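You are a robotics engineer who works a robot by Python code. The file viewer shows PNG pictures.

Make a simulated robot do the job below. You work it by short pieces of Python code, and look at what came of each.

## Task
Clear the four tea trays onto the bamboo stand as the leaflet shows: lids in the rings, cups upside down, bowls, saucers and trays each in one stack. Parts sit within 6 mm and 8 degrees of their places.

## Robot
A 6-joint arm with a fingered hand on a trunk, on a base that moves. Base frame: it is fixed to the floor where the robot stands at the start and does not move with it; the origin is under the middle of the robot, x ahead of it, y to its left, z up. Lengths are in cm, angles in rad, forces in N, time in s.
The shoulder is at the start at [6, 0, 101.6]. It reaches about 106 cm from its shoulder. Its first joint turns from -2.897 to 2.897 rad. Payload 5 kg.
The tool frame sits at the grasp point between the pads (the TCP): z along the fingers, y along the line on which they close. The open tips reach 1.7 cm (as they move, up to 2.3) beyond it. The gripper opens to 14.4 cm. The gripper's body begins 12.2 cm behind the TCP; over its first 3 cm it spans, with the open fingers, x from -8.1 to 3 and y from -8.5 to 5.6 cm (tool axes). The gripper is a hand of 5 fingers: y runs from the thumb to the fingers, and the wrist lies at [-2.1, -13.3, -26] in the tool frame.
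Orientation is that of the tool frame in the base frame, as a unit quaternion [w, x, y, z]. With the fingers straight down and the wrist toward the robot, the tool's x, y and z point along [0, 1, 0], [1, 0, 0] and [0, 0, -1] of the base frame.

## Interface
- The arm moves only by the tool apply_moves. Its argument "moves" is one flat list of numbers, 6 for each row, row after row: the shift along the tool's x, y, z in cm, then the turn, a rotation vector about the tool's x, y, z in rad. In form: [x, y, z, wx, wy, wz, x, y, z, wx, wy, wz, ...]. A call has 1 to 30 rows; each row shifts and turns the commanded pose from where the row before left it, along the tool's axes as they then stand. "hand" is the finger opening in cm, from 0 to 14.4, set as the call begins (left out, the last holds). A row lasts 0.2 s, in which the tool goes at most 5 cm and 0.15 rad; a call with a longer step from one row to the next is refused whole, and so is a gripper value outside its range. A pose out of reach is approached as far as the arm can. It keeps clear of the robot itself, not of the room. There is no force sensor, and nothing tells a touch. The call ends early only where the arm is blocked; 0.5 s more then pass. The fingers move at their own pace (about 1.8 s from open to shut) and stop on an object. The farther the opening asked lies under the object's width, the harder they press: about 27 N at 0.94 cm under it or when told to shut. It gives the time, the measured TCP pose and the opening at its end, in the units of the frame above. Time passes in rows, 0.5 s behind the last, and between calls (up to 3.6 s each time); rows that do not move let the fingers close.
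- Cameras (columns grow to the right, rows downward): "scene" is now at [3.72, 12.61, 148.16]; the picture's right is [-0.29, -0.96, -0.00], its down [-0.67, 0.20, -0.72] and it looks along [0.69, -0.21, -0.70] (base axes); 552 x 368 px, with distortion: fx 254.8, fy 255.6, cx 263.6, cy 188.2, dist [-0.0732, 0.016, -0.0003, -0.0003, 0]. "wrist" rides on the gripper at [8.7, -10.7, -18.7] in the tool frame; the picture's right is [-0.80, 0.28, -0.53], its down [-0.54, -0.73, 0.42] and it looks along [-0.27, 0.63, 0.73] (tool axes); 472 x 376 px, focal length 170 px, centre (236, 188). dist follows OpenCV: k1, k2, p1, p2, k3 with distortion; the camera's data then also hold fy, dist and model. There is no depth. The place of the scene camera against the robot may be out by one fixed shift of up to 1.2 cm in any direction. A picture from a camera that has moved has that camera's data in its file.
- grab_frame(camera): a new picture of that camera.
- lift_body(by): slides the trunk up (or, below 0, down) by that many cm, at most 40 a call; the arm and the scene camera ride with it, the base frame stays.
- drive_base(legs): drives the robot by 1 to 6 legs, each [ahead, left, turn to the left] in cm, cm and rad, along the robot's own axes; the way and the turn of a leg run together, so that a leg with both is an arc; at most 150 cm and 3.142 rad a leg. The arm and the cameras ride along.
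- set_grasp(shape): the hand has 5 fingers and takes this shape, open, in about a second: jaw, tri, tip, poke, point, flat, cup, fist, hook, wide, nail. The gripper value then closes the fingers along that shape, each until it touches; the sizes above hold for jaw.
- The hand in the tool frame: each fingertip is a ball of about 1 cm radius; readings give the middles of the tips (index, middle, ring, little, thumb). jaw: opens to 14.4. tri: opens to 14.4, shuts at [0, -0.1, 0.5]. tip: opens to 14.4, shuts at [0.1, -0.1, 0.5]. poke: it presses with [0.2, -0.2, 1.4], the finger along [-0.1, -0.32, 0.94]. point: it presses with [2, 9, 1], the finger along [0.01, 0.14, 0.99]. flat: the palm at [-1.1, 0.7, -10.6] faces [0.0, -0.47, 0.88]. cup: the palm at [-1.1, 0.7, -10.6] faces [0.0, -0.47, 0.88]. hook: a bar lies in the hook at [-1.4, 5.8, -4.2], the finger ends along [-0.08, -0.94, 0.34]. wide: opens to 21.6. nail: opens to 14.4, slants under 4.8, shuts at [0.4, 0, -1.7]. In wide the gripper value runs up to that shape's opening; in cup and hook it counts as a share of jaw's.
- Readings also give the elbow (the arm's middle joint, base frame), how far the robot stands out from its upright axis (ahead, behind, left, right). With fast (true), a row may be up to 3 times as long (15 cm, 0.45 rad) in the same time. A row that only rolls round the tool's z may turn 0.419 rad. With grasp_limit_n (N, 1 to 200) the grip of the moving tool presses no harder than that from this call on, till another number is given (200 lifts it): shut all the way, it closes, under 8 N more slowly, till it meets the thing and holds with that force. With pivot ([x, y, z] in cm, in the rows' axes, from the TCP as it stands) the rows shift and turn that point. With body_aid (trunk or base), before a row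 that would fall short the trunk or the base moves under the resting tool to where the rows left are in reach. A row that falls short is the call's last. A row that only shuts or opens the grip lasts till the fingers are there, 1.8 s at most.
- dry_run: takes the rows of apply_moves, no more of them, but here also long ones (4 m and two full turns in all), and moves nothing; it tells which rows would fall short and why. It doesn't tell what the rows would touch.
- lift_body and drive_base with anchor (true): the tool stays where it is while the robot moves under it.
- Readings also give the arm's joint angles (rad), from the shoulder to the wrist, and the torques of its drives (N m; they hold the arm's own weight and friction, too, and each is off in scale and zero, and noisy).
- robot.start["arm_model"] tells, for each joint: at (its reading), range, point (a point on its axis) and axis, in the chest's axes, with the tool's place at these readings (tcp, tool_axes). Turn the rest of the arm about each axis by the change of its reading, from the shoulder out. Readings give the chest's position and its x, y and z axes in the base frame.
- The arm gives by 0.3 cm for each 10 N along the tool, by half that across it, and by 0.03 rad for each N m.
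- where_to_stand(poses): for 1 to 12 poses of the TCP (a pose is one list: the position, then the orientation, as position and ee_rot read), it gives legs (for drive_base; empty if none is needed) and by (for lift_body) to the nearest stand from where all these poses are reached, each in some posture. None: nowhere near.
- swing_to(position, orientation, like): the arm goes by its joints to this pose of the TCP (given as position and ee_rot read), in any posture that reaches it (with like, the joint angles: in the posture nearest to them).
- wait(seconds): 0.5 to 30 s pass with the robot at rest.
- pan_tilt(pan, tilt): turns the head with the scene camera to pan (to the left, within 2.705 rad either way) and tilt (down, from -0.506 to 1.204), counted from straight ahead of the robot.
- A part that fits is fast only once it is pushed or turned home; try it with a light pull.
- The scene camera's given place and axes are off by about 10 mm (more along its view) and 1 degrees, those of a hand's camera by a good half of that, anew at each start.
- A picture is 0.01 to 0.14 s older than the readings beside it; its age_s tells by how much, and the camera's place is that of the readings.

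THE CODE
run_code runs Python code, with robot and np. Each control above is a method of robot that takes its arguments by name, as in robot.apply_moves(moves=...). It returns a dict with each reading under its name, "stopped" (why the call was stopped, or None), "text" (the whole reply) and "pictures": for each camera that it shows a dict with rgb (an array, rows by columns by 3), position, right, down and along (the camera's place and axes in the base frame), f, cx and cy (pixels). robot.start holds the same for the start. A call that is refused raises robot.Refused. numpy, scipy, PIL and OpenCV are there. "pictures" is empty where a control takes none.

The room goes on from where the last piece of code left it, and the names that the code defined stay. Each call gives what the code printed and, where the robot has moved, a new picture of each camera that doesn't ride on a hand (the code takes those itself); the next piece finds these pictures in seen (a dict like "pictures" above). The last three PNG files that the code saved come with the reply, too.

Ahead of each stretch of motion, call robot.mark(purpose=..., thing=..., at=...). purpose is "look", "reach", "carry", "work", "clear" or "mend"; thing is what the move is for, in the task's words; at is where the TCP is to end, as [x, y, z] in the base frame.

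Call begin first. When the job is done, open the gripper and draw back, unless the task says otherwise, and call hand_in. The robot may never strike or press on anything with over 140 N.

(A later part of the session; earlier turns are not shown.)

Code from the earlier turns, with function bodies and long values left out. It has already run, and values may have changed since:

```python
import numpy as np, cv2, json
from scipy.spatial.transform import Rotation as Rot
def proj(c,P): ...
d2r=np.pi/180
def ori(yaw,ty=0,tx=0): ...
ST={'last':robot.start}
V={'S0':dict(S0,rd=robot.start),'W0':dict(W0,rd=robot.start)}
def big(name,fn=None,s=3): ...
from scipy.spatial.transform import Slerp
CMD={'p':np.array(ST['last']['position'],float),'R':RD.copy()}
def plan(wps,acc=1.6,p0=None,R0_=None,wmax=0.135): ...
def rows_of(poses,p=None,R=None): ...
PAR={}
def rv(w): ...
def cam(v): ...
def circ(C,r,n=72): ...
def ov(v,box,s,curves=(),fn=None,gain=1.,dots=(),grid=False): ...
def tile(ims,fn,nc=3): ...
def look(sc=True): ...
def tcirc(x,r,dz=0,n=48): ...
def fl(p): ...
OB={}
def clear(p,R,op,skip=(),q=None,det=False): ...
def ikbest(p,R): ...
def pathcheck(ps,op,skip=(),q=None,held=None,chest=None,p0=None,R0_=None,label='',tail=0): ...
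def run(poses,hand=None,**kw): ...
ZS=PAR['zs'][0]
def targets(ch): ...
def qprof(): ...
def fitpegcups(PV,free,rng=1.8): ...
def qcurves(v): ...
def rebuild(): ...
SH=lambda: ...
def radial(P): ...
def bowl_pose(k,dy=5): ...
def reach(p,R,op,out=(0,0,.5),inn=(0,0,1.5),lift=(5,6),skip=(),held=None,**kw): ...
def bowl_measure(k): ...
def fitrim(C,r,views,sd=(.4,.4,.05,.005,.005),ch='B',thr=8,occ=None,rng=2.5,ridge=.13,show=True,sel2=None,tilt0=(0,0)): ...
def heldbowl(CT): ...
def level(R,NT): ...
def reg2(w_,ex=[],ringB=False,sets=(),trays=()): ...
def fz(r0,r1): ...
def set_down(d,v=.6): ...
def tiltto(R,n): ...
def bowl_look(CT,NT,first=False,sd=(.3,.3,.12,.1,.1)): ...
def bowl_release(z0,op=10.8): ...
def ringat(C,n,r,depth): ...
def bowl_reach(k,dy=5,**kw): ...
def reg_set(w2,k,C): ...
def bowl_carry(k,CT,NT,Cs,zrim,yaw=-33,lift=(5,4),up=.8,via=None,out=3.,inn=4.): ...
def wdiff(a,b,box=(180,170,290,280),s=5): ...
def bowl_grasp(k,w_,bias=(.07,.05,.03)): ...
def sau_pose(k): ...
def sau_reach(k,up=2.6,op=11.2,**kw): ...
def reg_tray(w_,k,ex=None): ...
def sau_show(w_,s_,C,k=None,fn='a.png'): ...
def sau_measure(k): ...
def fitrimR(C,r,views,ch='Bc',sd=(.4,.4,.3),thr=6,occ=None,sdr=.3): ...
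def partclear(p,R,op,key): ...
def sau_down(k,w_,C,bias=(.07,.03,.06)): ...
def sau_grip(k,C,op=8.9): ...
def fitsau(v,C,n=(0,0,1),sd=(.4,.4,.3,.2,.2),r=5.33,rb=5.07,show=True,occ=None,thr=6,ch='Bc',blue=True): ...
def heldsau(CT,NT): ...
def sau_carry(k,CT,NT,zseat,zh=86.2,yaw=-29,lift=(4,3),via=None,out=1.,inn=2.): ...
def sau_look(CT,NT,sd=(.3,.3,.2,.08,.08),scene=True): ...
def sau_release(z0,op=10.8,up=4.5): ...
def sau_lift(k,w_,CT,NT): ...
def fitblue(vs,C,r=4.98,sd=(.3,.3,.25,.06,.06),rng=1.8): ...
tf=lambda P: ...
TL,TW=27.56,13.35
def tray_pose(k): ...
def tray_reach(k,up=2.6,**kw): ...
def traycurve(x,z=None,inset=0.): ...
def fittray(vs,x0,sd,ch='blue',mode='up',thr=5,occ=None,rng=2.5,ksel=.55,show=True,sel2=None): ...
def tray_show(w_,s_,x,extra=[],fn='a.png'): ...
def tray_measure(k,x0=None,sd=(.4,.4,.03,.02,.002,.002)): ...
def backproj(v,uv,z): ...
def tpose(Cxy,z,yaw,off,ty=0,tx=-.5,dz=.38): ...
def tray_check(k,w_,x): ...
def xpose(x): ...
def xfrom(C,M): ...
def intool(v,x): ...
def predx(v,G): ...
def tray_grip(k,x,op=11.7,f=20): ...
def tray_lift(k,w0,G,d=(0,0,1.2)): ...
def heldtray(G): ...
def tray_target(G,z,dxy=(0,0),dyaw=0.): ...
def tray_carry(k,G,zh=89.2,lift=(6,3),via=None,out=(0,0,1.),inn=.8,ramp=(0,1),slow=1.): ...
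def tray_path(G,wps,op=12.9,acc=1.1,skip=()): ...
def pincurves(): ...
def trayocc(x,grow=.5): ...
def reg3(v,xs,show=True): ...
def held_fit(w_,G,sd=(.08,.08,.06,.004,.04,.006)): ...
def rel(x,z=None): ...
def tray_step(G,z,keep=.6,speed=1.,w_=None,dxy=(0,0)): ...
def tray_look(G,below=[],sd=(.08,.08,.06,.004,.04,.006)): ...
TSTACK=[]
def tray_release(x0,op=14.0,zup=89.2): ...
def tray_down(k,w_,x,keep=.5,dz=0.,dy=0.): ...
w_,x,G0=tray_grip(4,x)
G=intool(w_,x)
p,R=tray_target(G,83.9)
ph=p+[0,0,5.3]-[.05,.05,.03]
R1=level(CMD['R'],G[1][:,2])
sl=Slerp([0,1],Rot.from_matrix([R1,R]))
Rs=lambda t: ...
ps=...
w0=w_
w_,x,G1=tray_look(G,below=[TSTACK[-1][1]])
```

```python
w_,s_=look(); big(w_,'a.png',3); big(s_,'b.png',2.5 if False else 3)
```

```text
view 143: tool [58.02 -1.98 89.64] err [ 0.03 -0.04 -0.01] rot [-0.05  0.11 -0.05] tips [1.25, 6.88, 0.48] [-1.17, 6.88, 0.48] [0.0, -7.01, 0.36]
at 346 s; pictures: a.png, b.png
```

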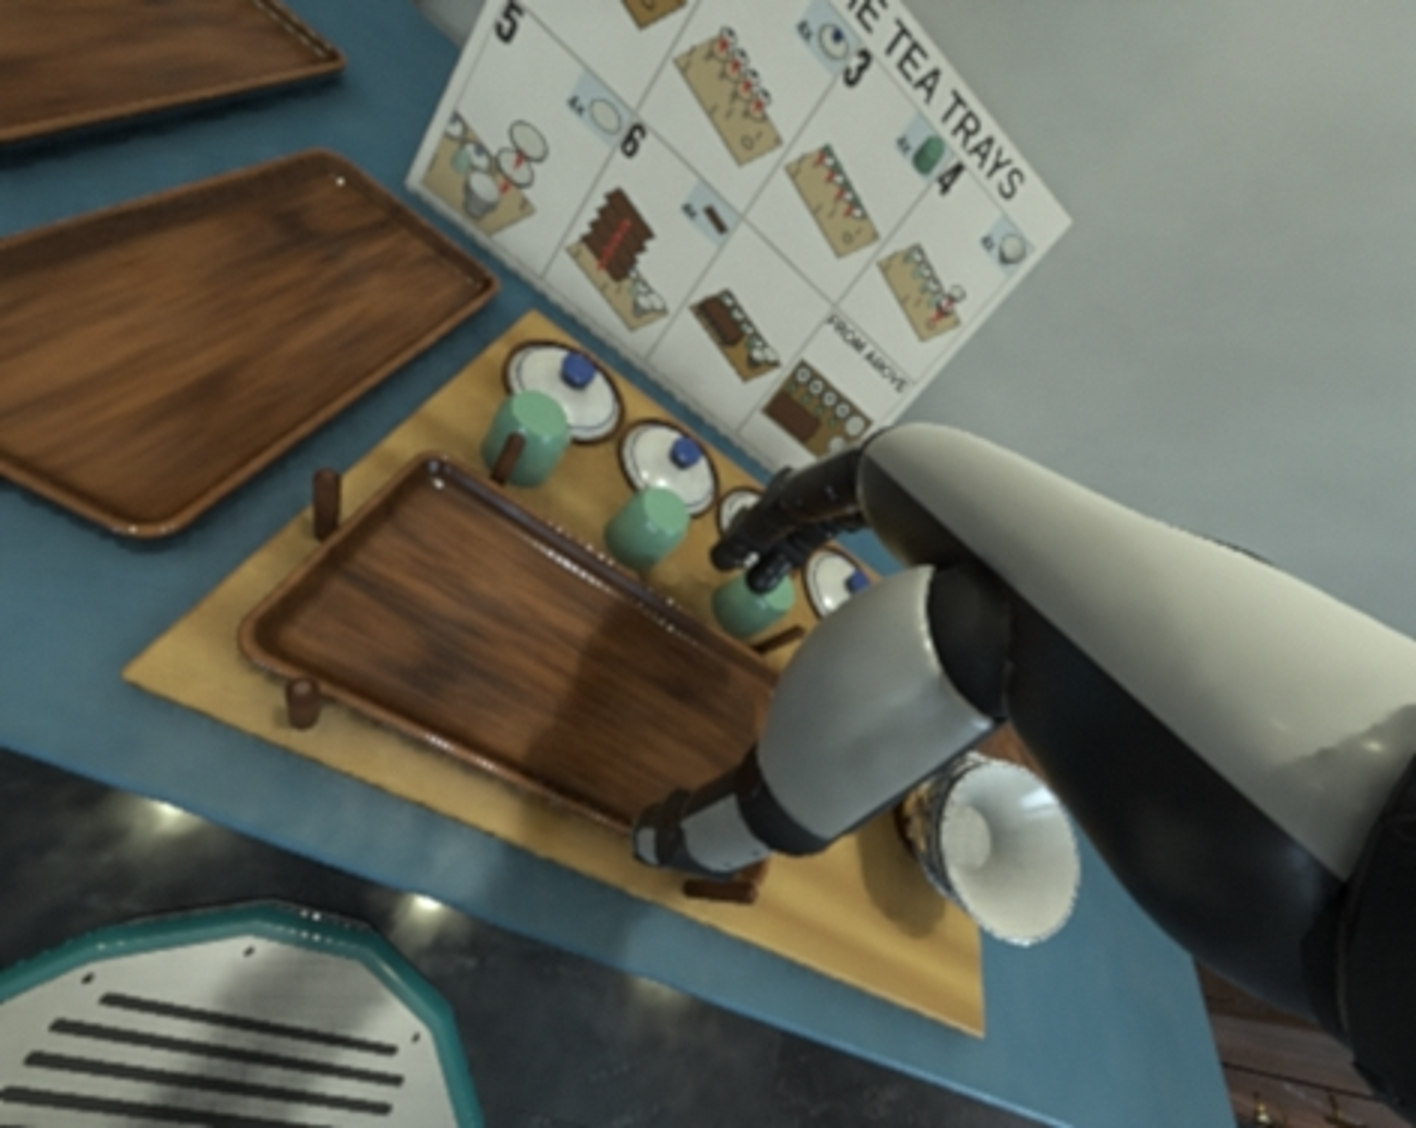

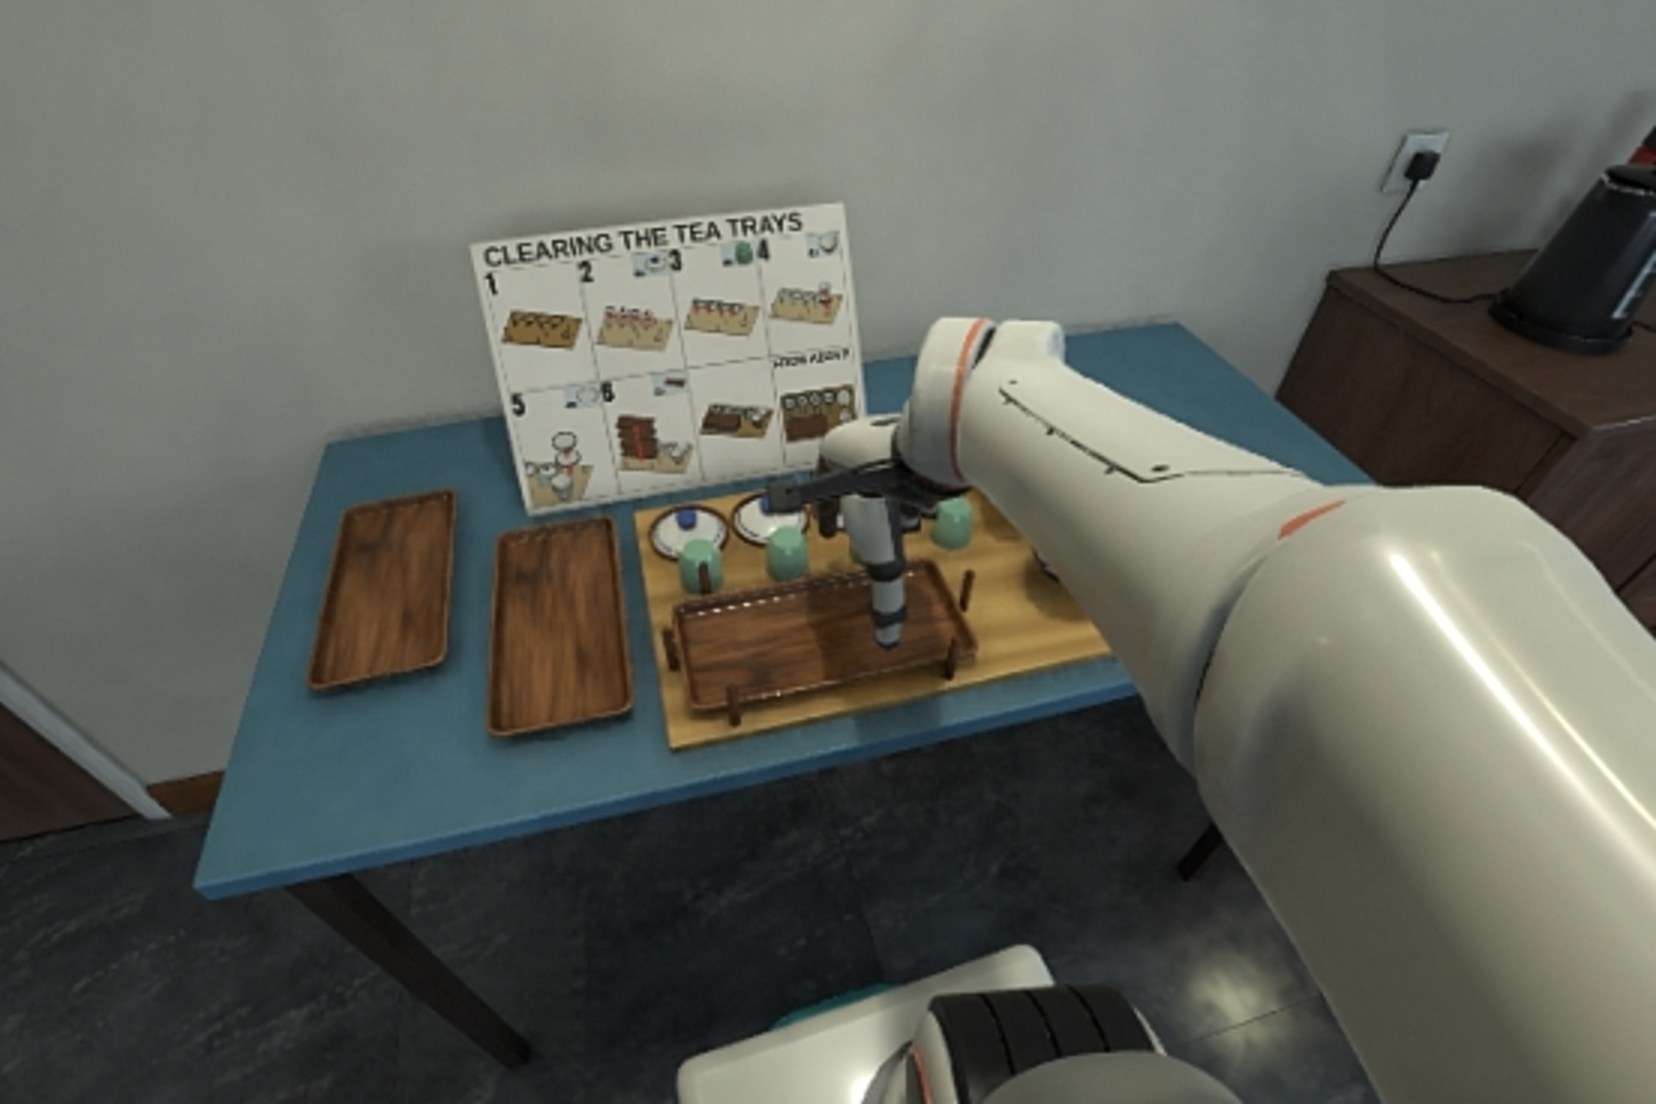

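```python
Rl=ori(-80,0,0); pl=np.array([59,-7,99.])
q=ikbest(pl,Rl); print(q)
ps=plan([(CMD['p']+[0,0,3],None,2,3.),(pl,Rl,0,4.5)]); pathcheck(ps,12.)
print(robot.dry_run(moves=rows_of(ps))['text'])
robot.mark(purpose='look',thing='fallen tray and leaning bowl stack',at=fl(pl))
run(ps); w_,s_=look(); big(w_,'a.png',3); big(s_,'b.png',3)
```

```text
[-0.04 -0.2   0.    1.95 -1.13  1.6   1.09]
 rows 14 ik 0.0 dq [0.04 0.04 0.05 0.18 0.11 0.26] J4max 2.36 J6 0.65 1.6 J7 -0.49 1.09 
    clear [(3.98, 'pcup3', 'middletip', 0), (5.98, 'pD', 'middletip', 3), (9.69, 'pE', 'middletip', 10), (10.43, 'stackB', 'middletip', 12)] held 
every row is in reach
fingertips at the last pose, as now bent (base frame): [[61.4, -13.5, 98.5], [59.1, -14.1, 98.5], [55.4, -6.7, 106.9], [53.8, -6.8, 107.8], [57.8, -0.2, 98.6]]
t 350.0 p [59.18, -7.06, 99.06] err [ 0.18 -0.06  0.06] rot [-0.2  -0.36  0.21] open 11.61 J [-0.035, -0.197, 0.0, 1.944, -1.138, 1.6, 1.091] tau [0.56, -12.4, 0.1, -16.1, -2.28, -1.04, -0.06]
view 144: tool [59.13 -7.04 99.01] err [ 0.13 -0.04  0.01] rot [-0.2  -0.36  0.24] tips [1.25, 6.88, 0.48] [-1.17, 6.88, 0.48] [0.0, -7.01, 0.36]
at 350 s; pictures: scene, a.png, b.png
```

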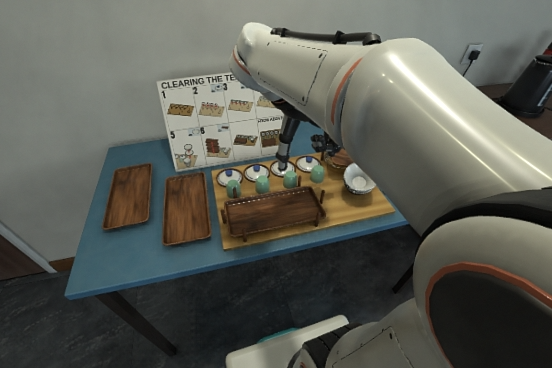

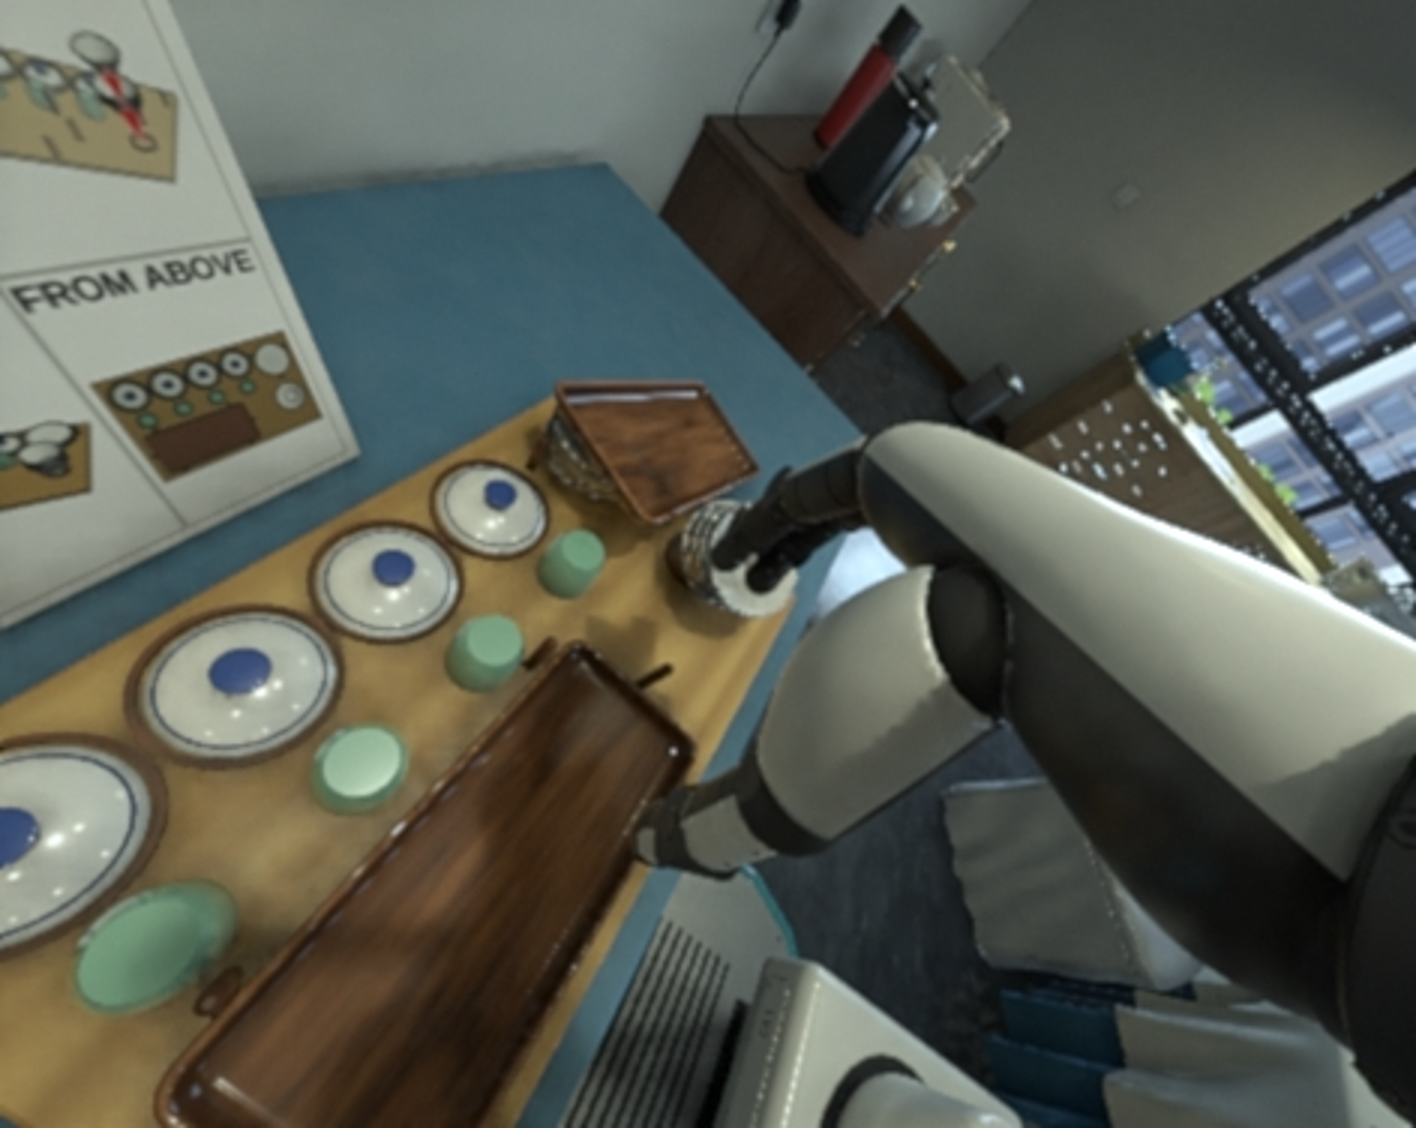

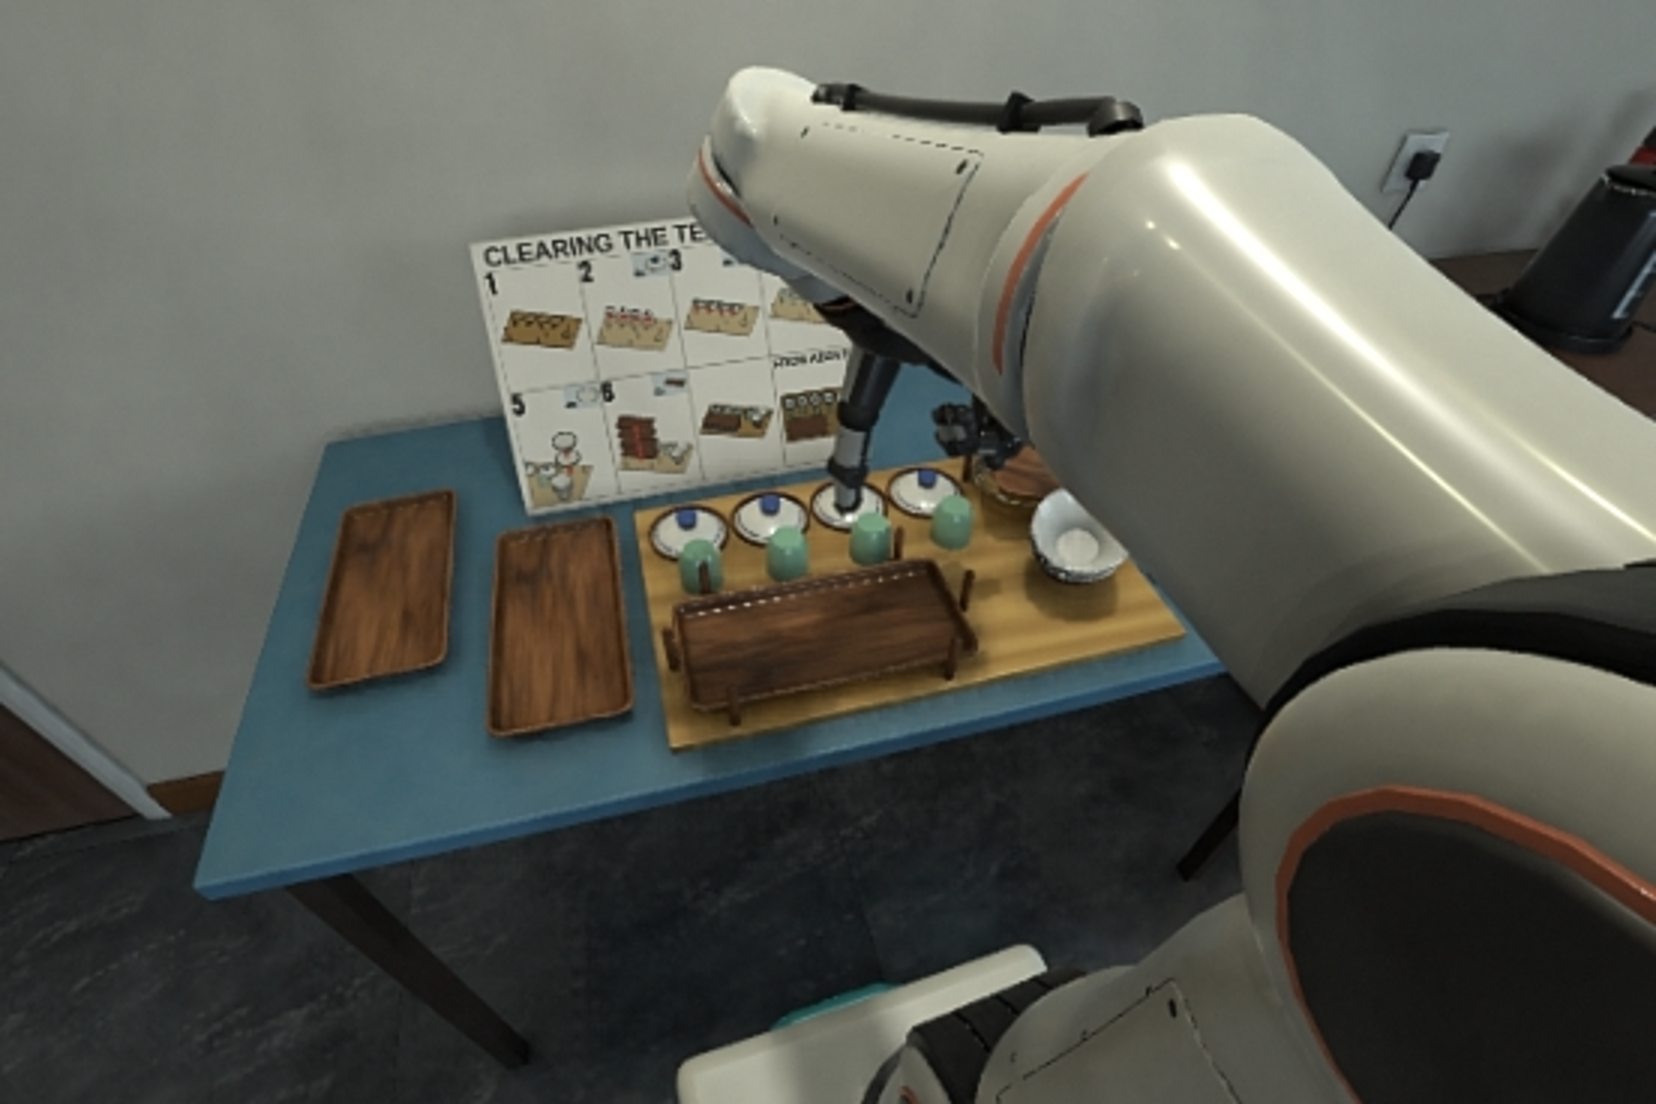

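```python
big('W144','a.png',3); big('S144','b.png',3); big('W143','c.png',3)
for v in ['W141','W142','W143','W144','S142','S143','S144']:
    if v in V: print(v, np.round(cam(v)['position'],1))
```

```text
W141 [ 72.5 -49.4 101.8]
W142 [ 47.4   8.5 108.7]
W143 [ 47.4   8.5 108.6]
W144 [ 66.3   5.6 118.3]
S142 [ 13.8  17.4 138.5]
S143 [ 13.8  17.4 138.5]
S144 [ 13.9  17.4 138.5]
at 350 s; pictures: a.png, b.png, c.png
```

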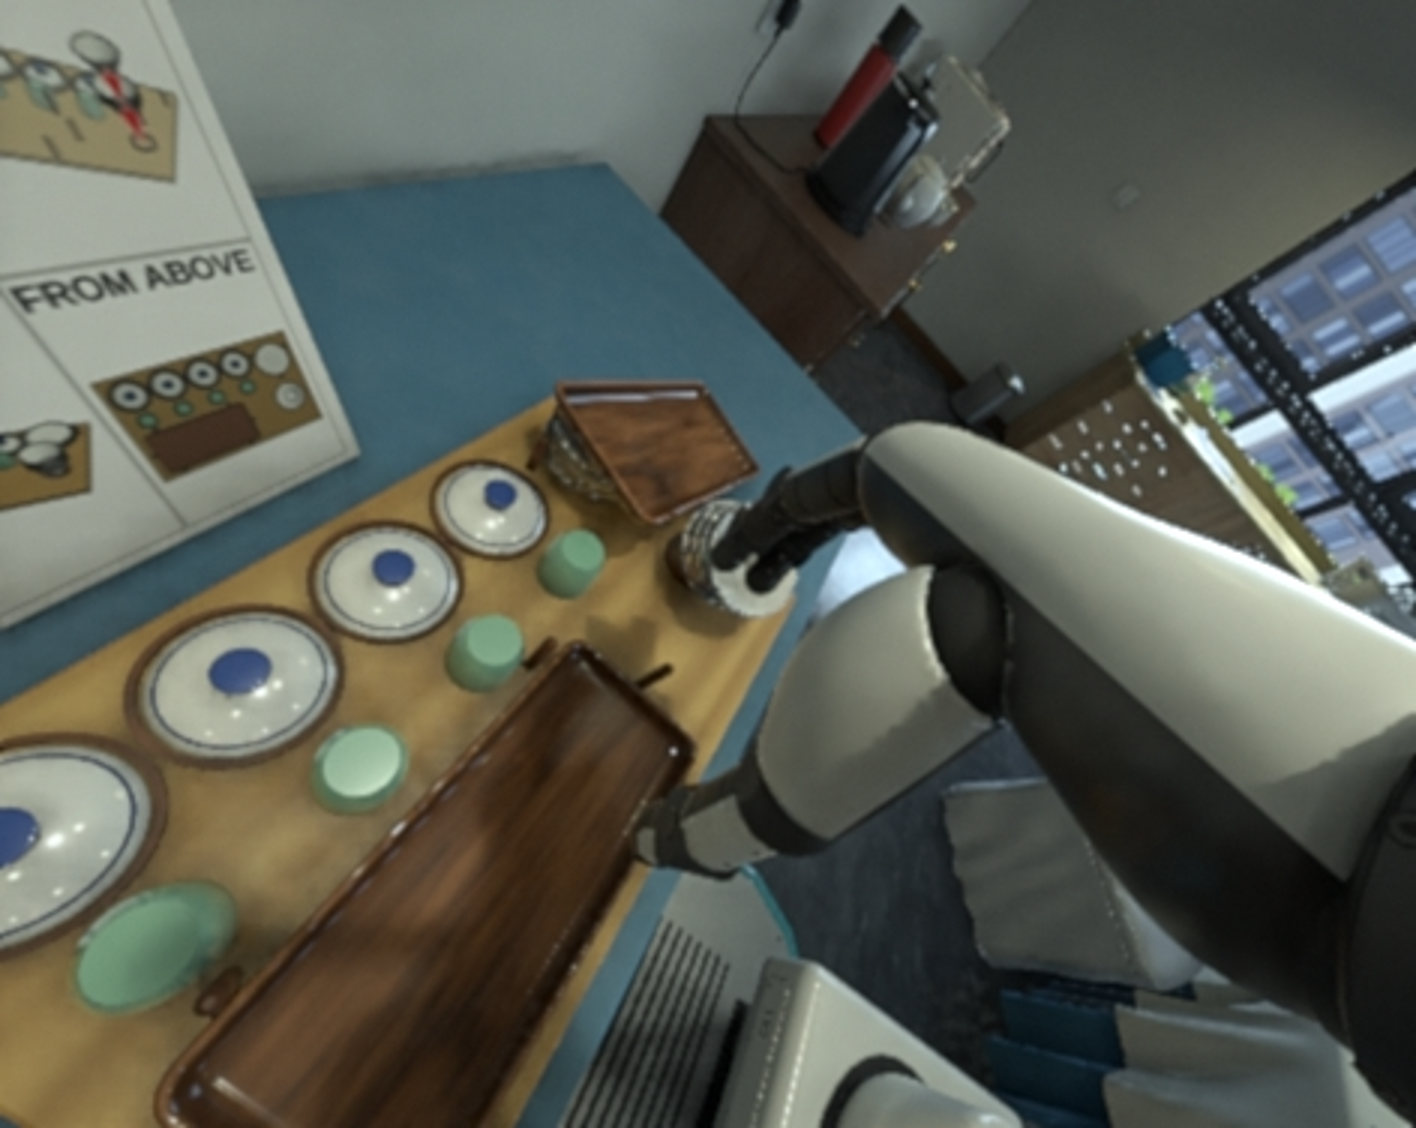

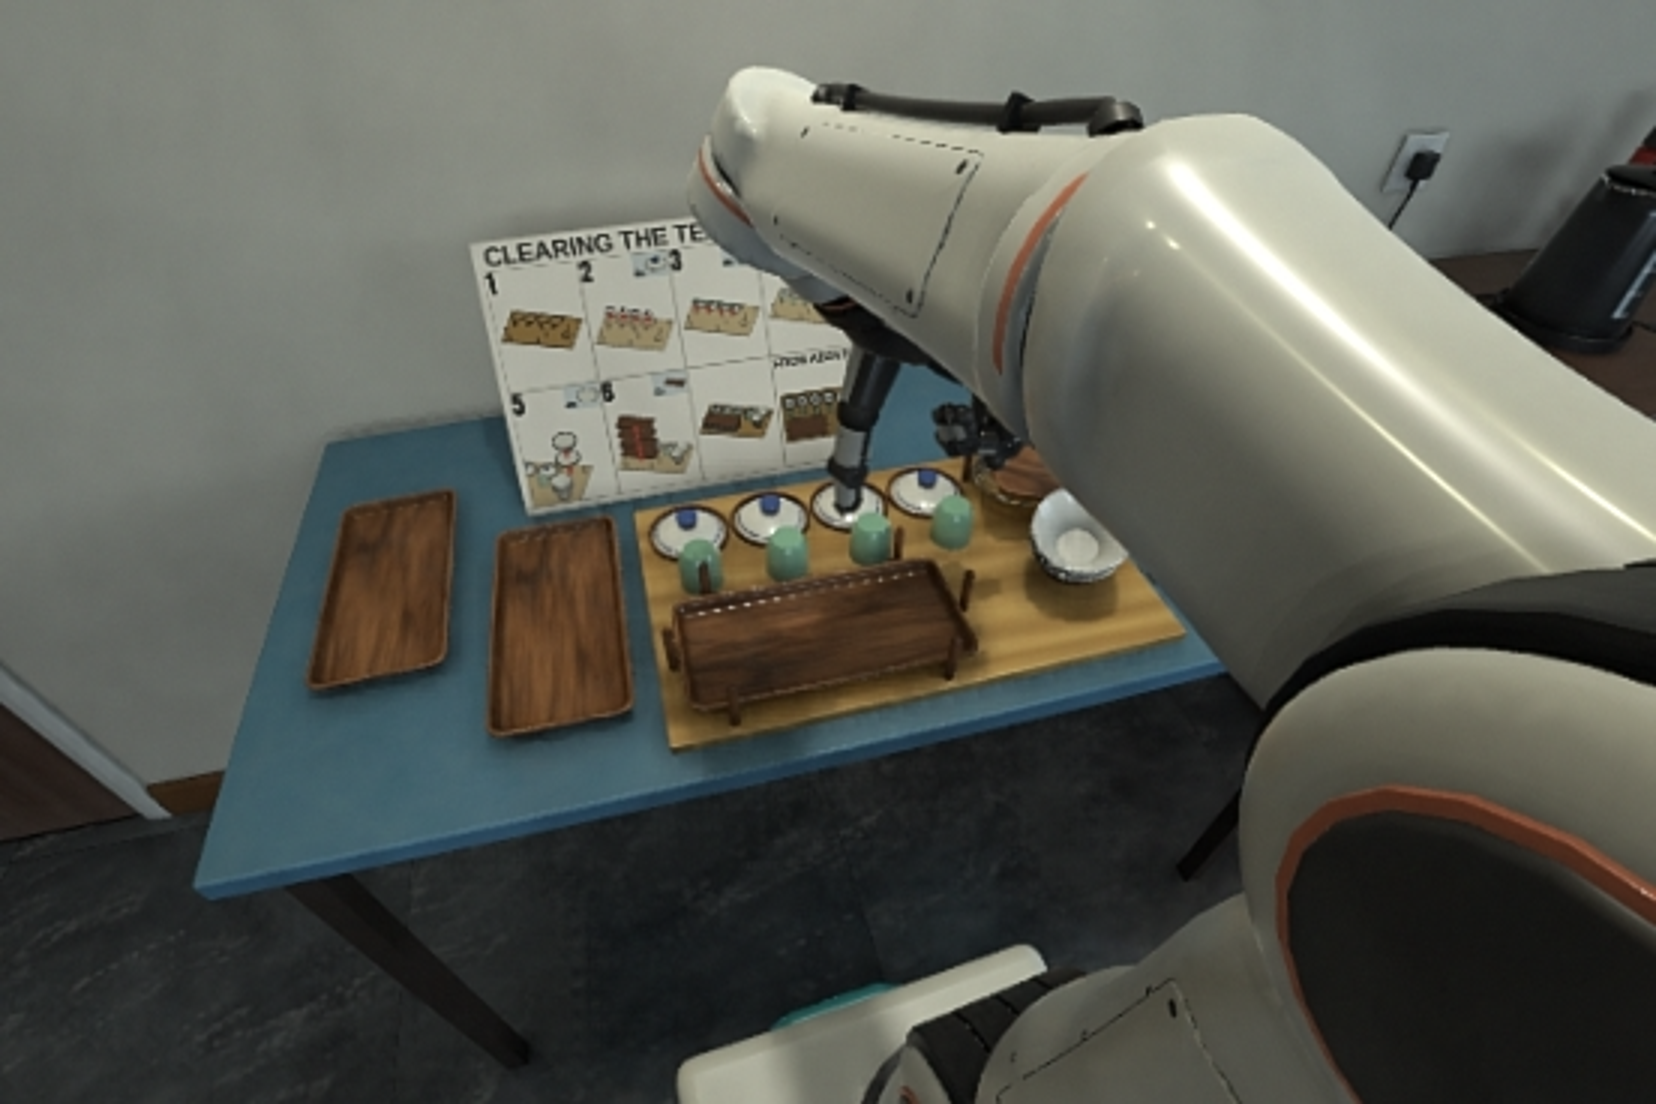

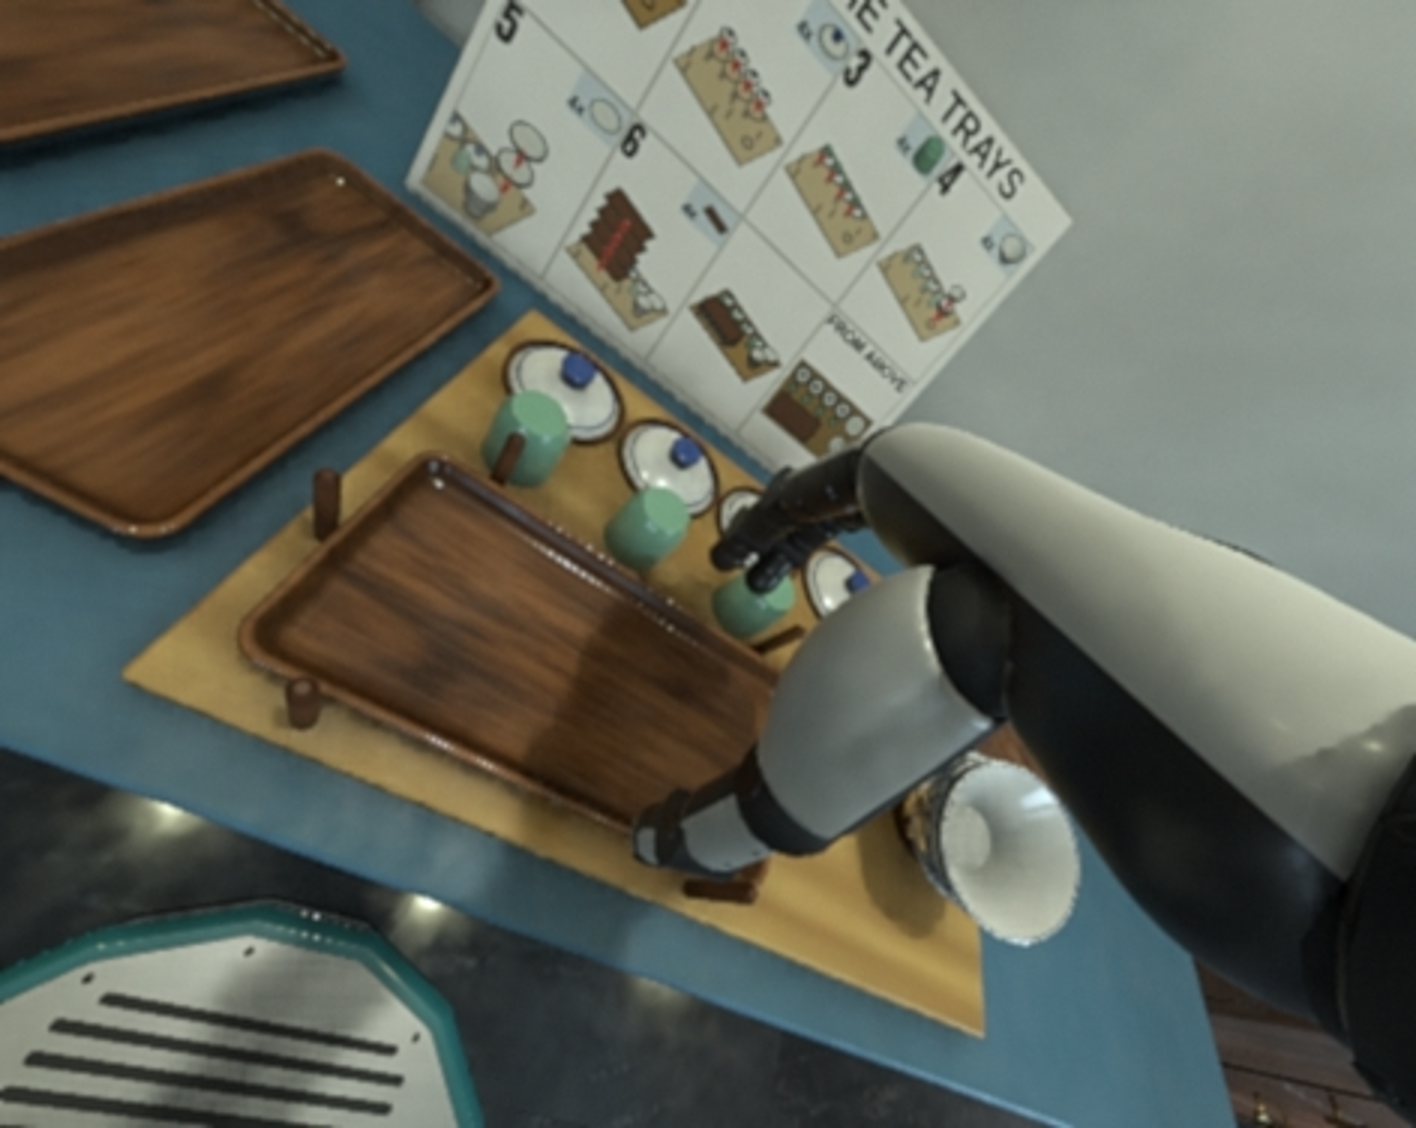

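```python
from scipy.optimize import least_squares
print(PAR['TR'])
uvs=(np.array([(555,381),(704,381),(761,470),(650,528)])+.5)/3-.5
def corners(x):
    C,M=xpose(x); h=.25
    L=np.array([[-TL/2+h,TW/2-h,0],[TL/2-h,TW/2-h,0],[TL/2-h,-TW/2+h,0],[-TL/2+h,-TW/2+h,0]])
    return L@M.T+C
for tl in [(0.1,0),(0.3,0),(-.1,0)]:
    r=least_squares(lambda x:(proj(cam('W144'),corners(x))-uvs).ravel(),[72,-38,85,-90*d2r,*tl])
    print(r.x[:3],r.x[3:]/d2r,r.fun.round(1)); print(corners(r.x))
X0=r.x
a=ov('W144',(165,110,275,220),8,[traycurve(X0)],gain=1.3)
b=ov('W144',(165,110,275,220),8,[],gain=1.3)
c=ov('S144',(310,130,390,210),11,[traycurve(X0)],gain=1.3)
d=ov('W143',(285,230,375,320),10,[traycurve(X0)],gain=1.3)
tile([a,b,c,d],'a.png',2)
```

```text
[27.56 13.35  1.6  81.64]
[ 68.47 -34.18  85.57] [-104.39   14.63  -10.07] [ 0.   0.1 -0.1 -0.3  0.1  0.4  0.  -0.2]
[[ 77.65 -23.26  90.12]
 [ 71.61 -48.47  82.37]
 [ 59.28 -45.11  81.02]
 [ 65.32 -19.89  88.77]]
[ 68.47 -34.18  85.57] [-104.39   14.63  -10.07] [ 0.   0.1 -0.1 -0.3  0.1  0.4  0.  -0.2]
[[ 77.65 -23.26  90.12]
 [ 71.61 -48.47  82.37]
 [ 59.28 -45.11  81.02]
 [ 65.32 -19.89  88.77]]
[ 68.47 -34.18  85.57] [-104.39   14.63  -10.07] [ 0.   0.1 -0.1 -0.3  0.1  0.4  0.  -0.2]
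[[ 77.65 -23.26  90.12]
 [ 71.61 -48.47  82.37]
 [ 59.28 -45.11  81.02]
 [ 65.32 -19.89  88.77]]
at 350 s; pictures: a.png
```

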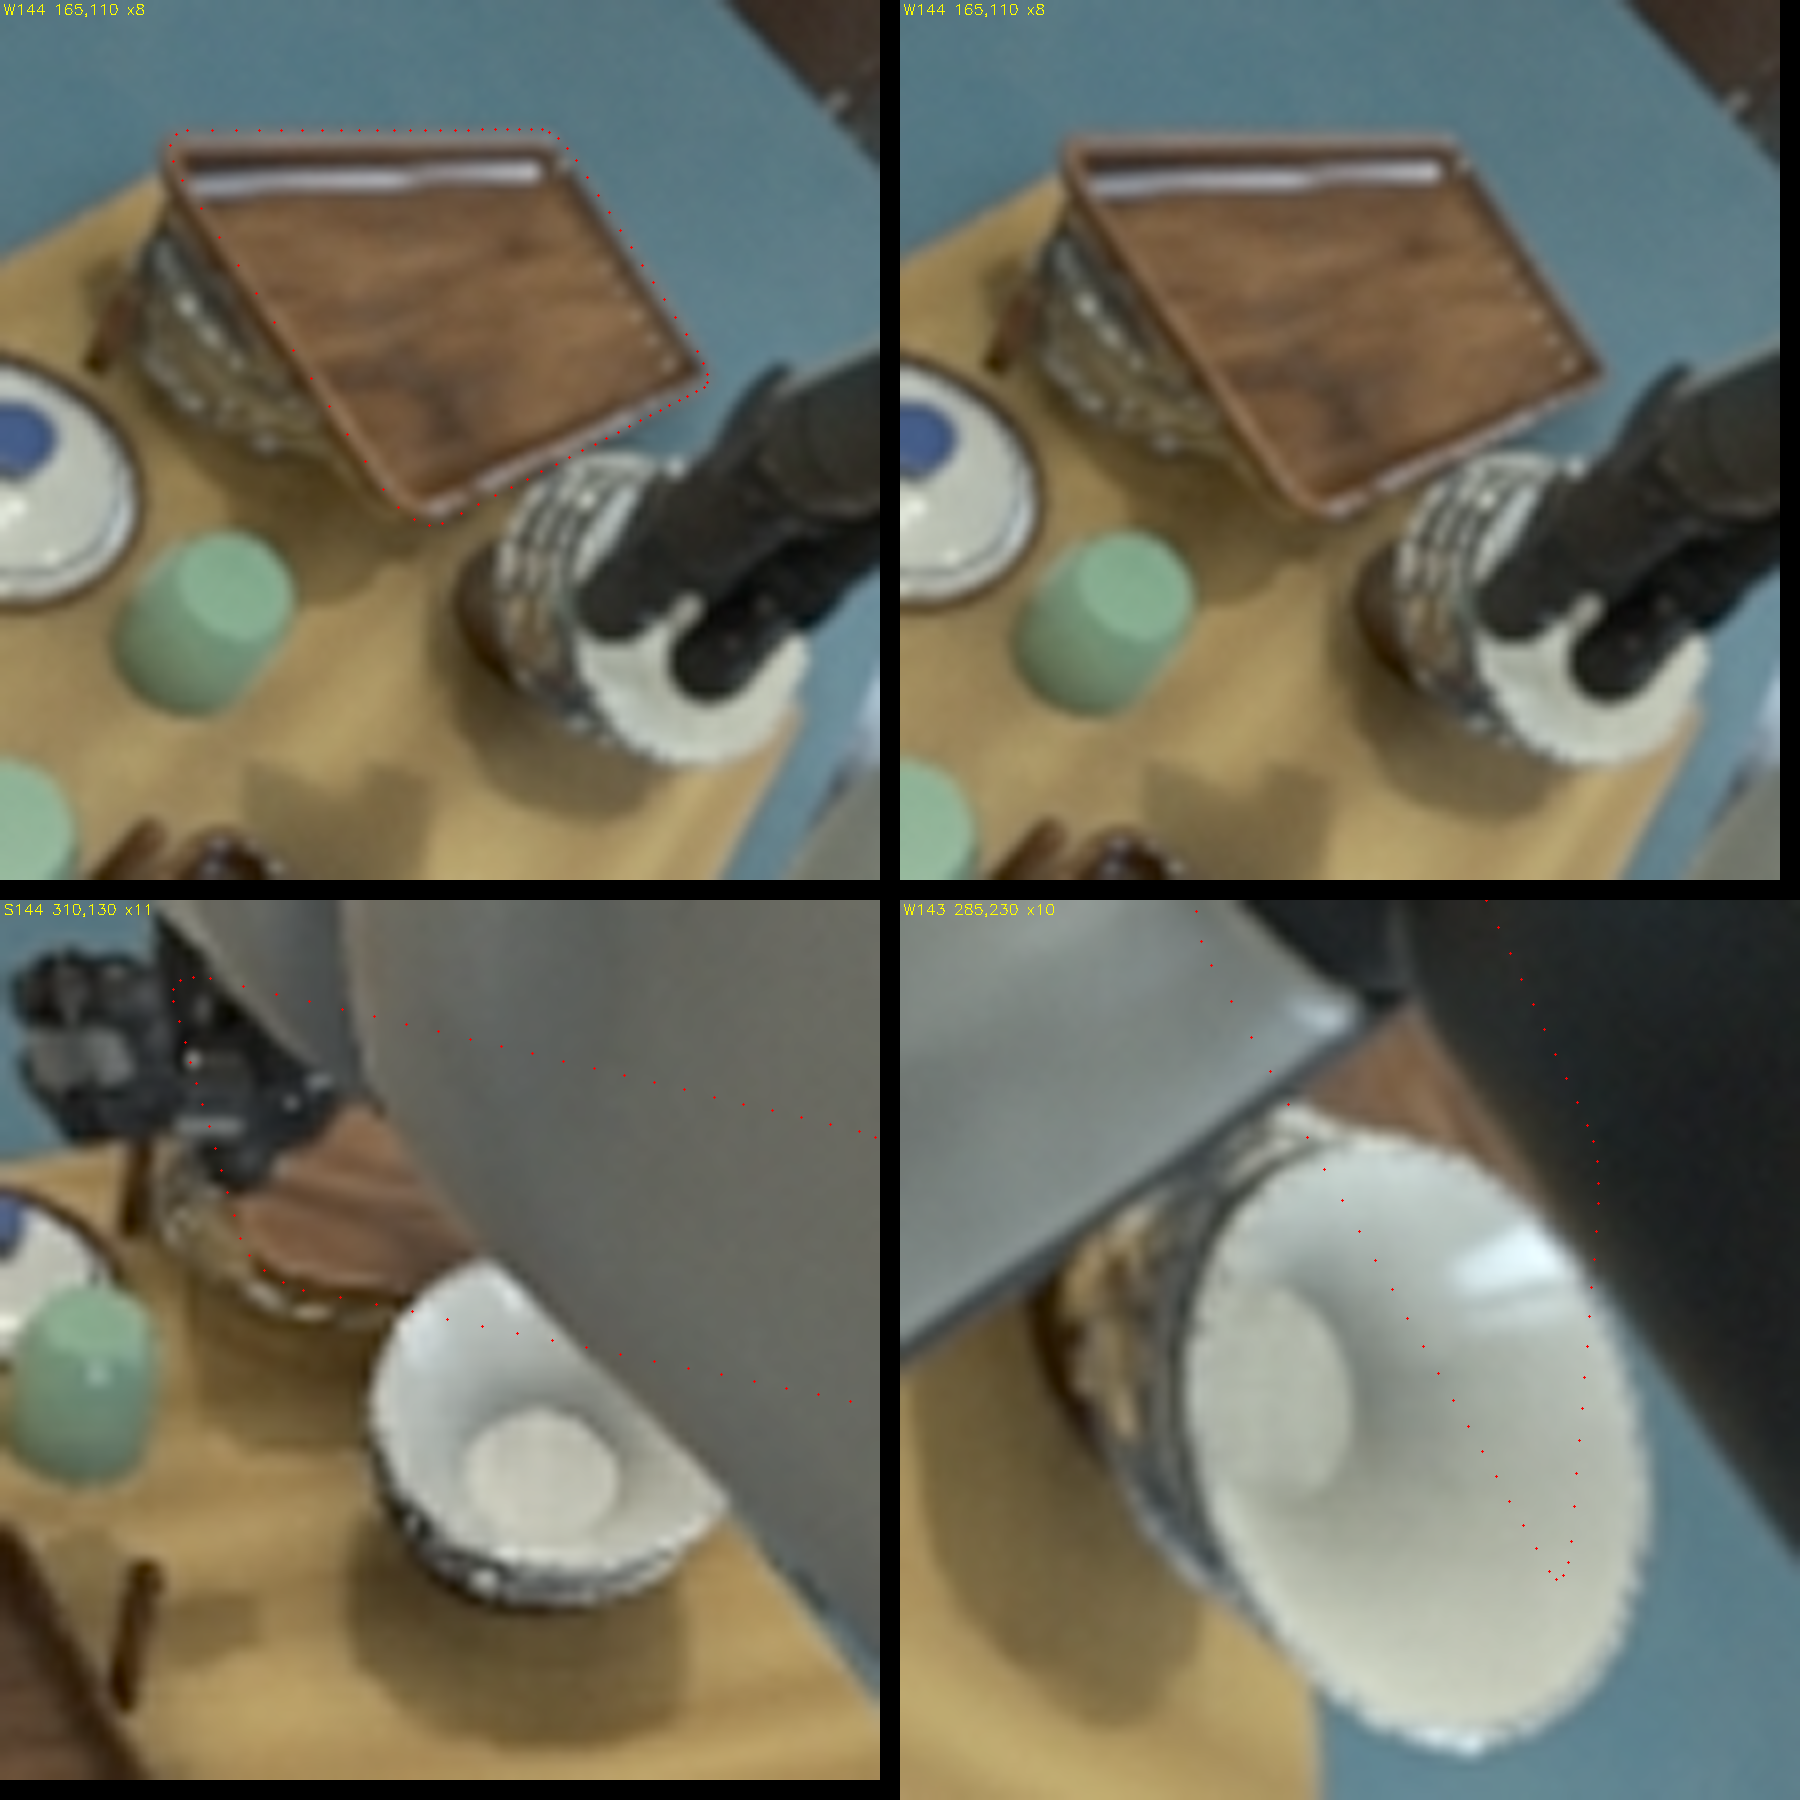

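```python
def rimpts(v,box,s,pts): return (np.array(pts,float)+.5)/s-.5+np.array(box[:2])
pw=rimpts('W143',(285,230),10,np.array([(1186,1400),(1195,1290),(1240,1195),(1310,1148),(1380,1140),(1480,1175),(1560,1255),(1625,1370),(1650,1500),(1620,1640),(1550,1725),(1470,1755),(1370,1715),(1270,1630),(1210,1520)])-[900,900])
ps=rimpts('S144',(310,130),11,np.array([(368,1410),(385,1340),(430,1285),(480,1262),(385,1480),(440,1540),(520,1575),(600,1575),(680,1545),(722,1510)])-[0,900])
pw2=rimpts('W144',(165,110),8,np.array([(1475,640),(1500,700),(1550,745),(1610,765),(1670,745),(1705,690),(1708,650),(1480,560),(1510,510)])-[900,0])
def rimfit(data,x0,r=4.76):
    def f(x):
        P=tcirc(x,r,0,720); res=[]
        for v,u in data:
            U=proj(cam(v),P); res+=list(np.sqrt(((u[:,None]-U[None])**2).sum(2)).min(1))
        return np.array(res)
    r_=least_squares(f,x0,x_scale=[1,1,1,.2,.2],diff_step=None,jac='3-point'); return r_
r=rimfit([('W143',pw),('S144',ps),('W144',pw2)],[58,-26.5,90,0.01,-.3]); print(r.x[:3],r.x[3:]/d2r,r.fun.round(1))
XB=r.x
```

```text
[ 56.98 -24.    89.9 ] [-15.92 -13.71] [0.1 0.1 0.4 0.1 0.2 0.2 0.4 0.  0.2 0.1 0.  0.5 0.9 0.4 0.2 0.2 0.1 0.3 0.1 0.6 0.7 0.7 0.3 0.1 0.1 0.1 0.4 1.2 0.7 0.3 0.2 0.7 0.2 1. ]
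at 350 s; pictures: none, as the robot has not moved
```

```python
nB=rv(np.array([*XB[3:],0]))[:,2]; print(nB, XB[:3]-8.7*nB)
cur=[tcirc(XB,4.76,-1.25*k,60) for k in range(4)]+[tcirc(XB,2.0,-8.7,40),circ([*PAR['rB'][:2],ZS+.7],2.9,40)]
print(PAR['rB'])
ims=[]
for v,box,s in [('W144',(215,155,275,215),10),('W143',(292,240,366,320),8),('S144',(335,155,385,205),12)]:
    ims.append(ov(v,box,s,cur,gain=1.3))
for v,box,s in [('W144',(215,155,275,215),10),('W143',(292,240,366,320),8),('S144',(335,155,385,205),12)]:
    ims.append(ov(v,box,s,[],gain=1.5))
tile(ims,'a.png',3)
```

```text
[-0.23  0.27  0.93] [ 59.02 -26.37  81.77]
[ 59.97 -26.69]
at 350 s; pictures: a.png
```

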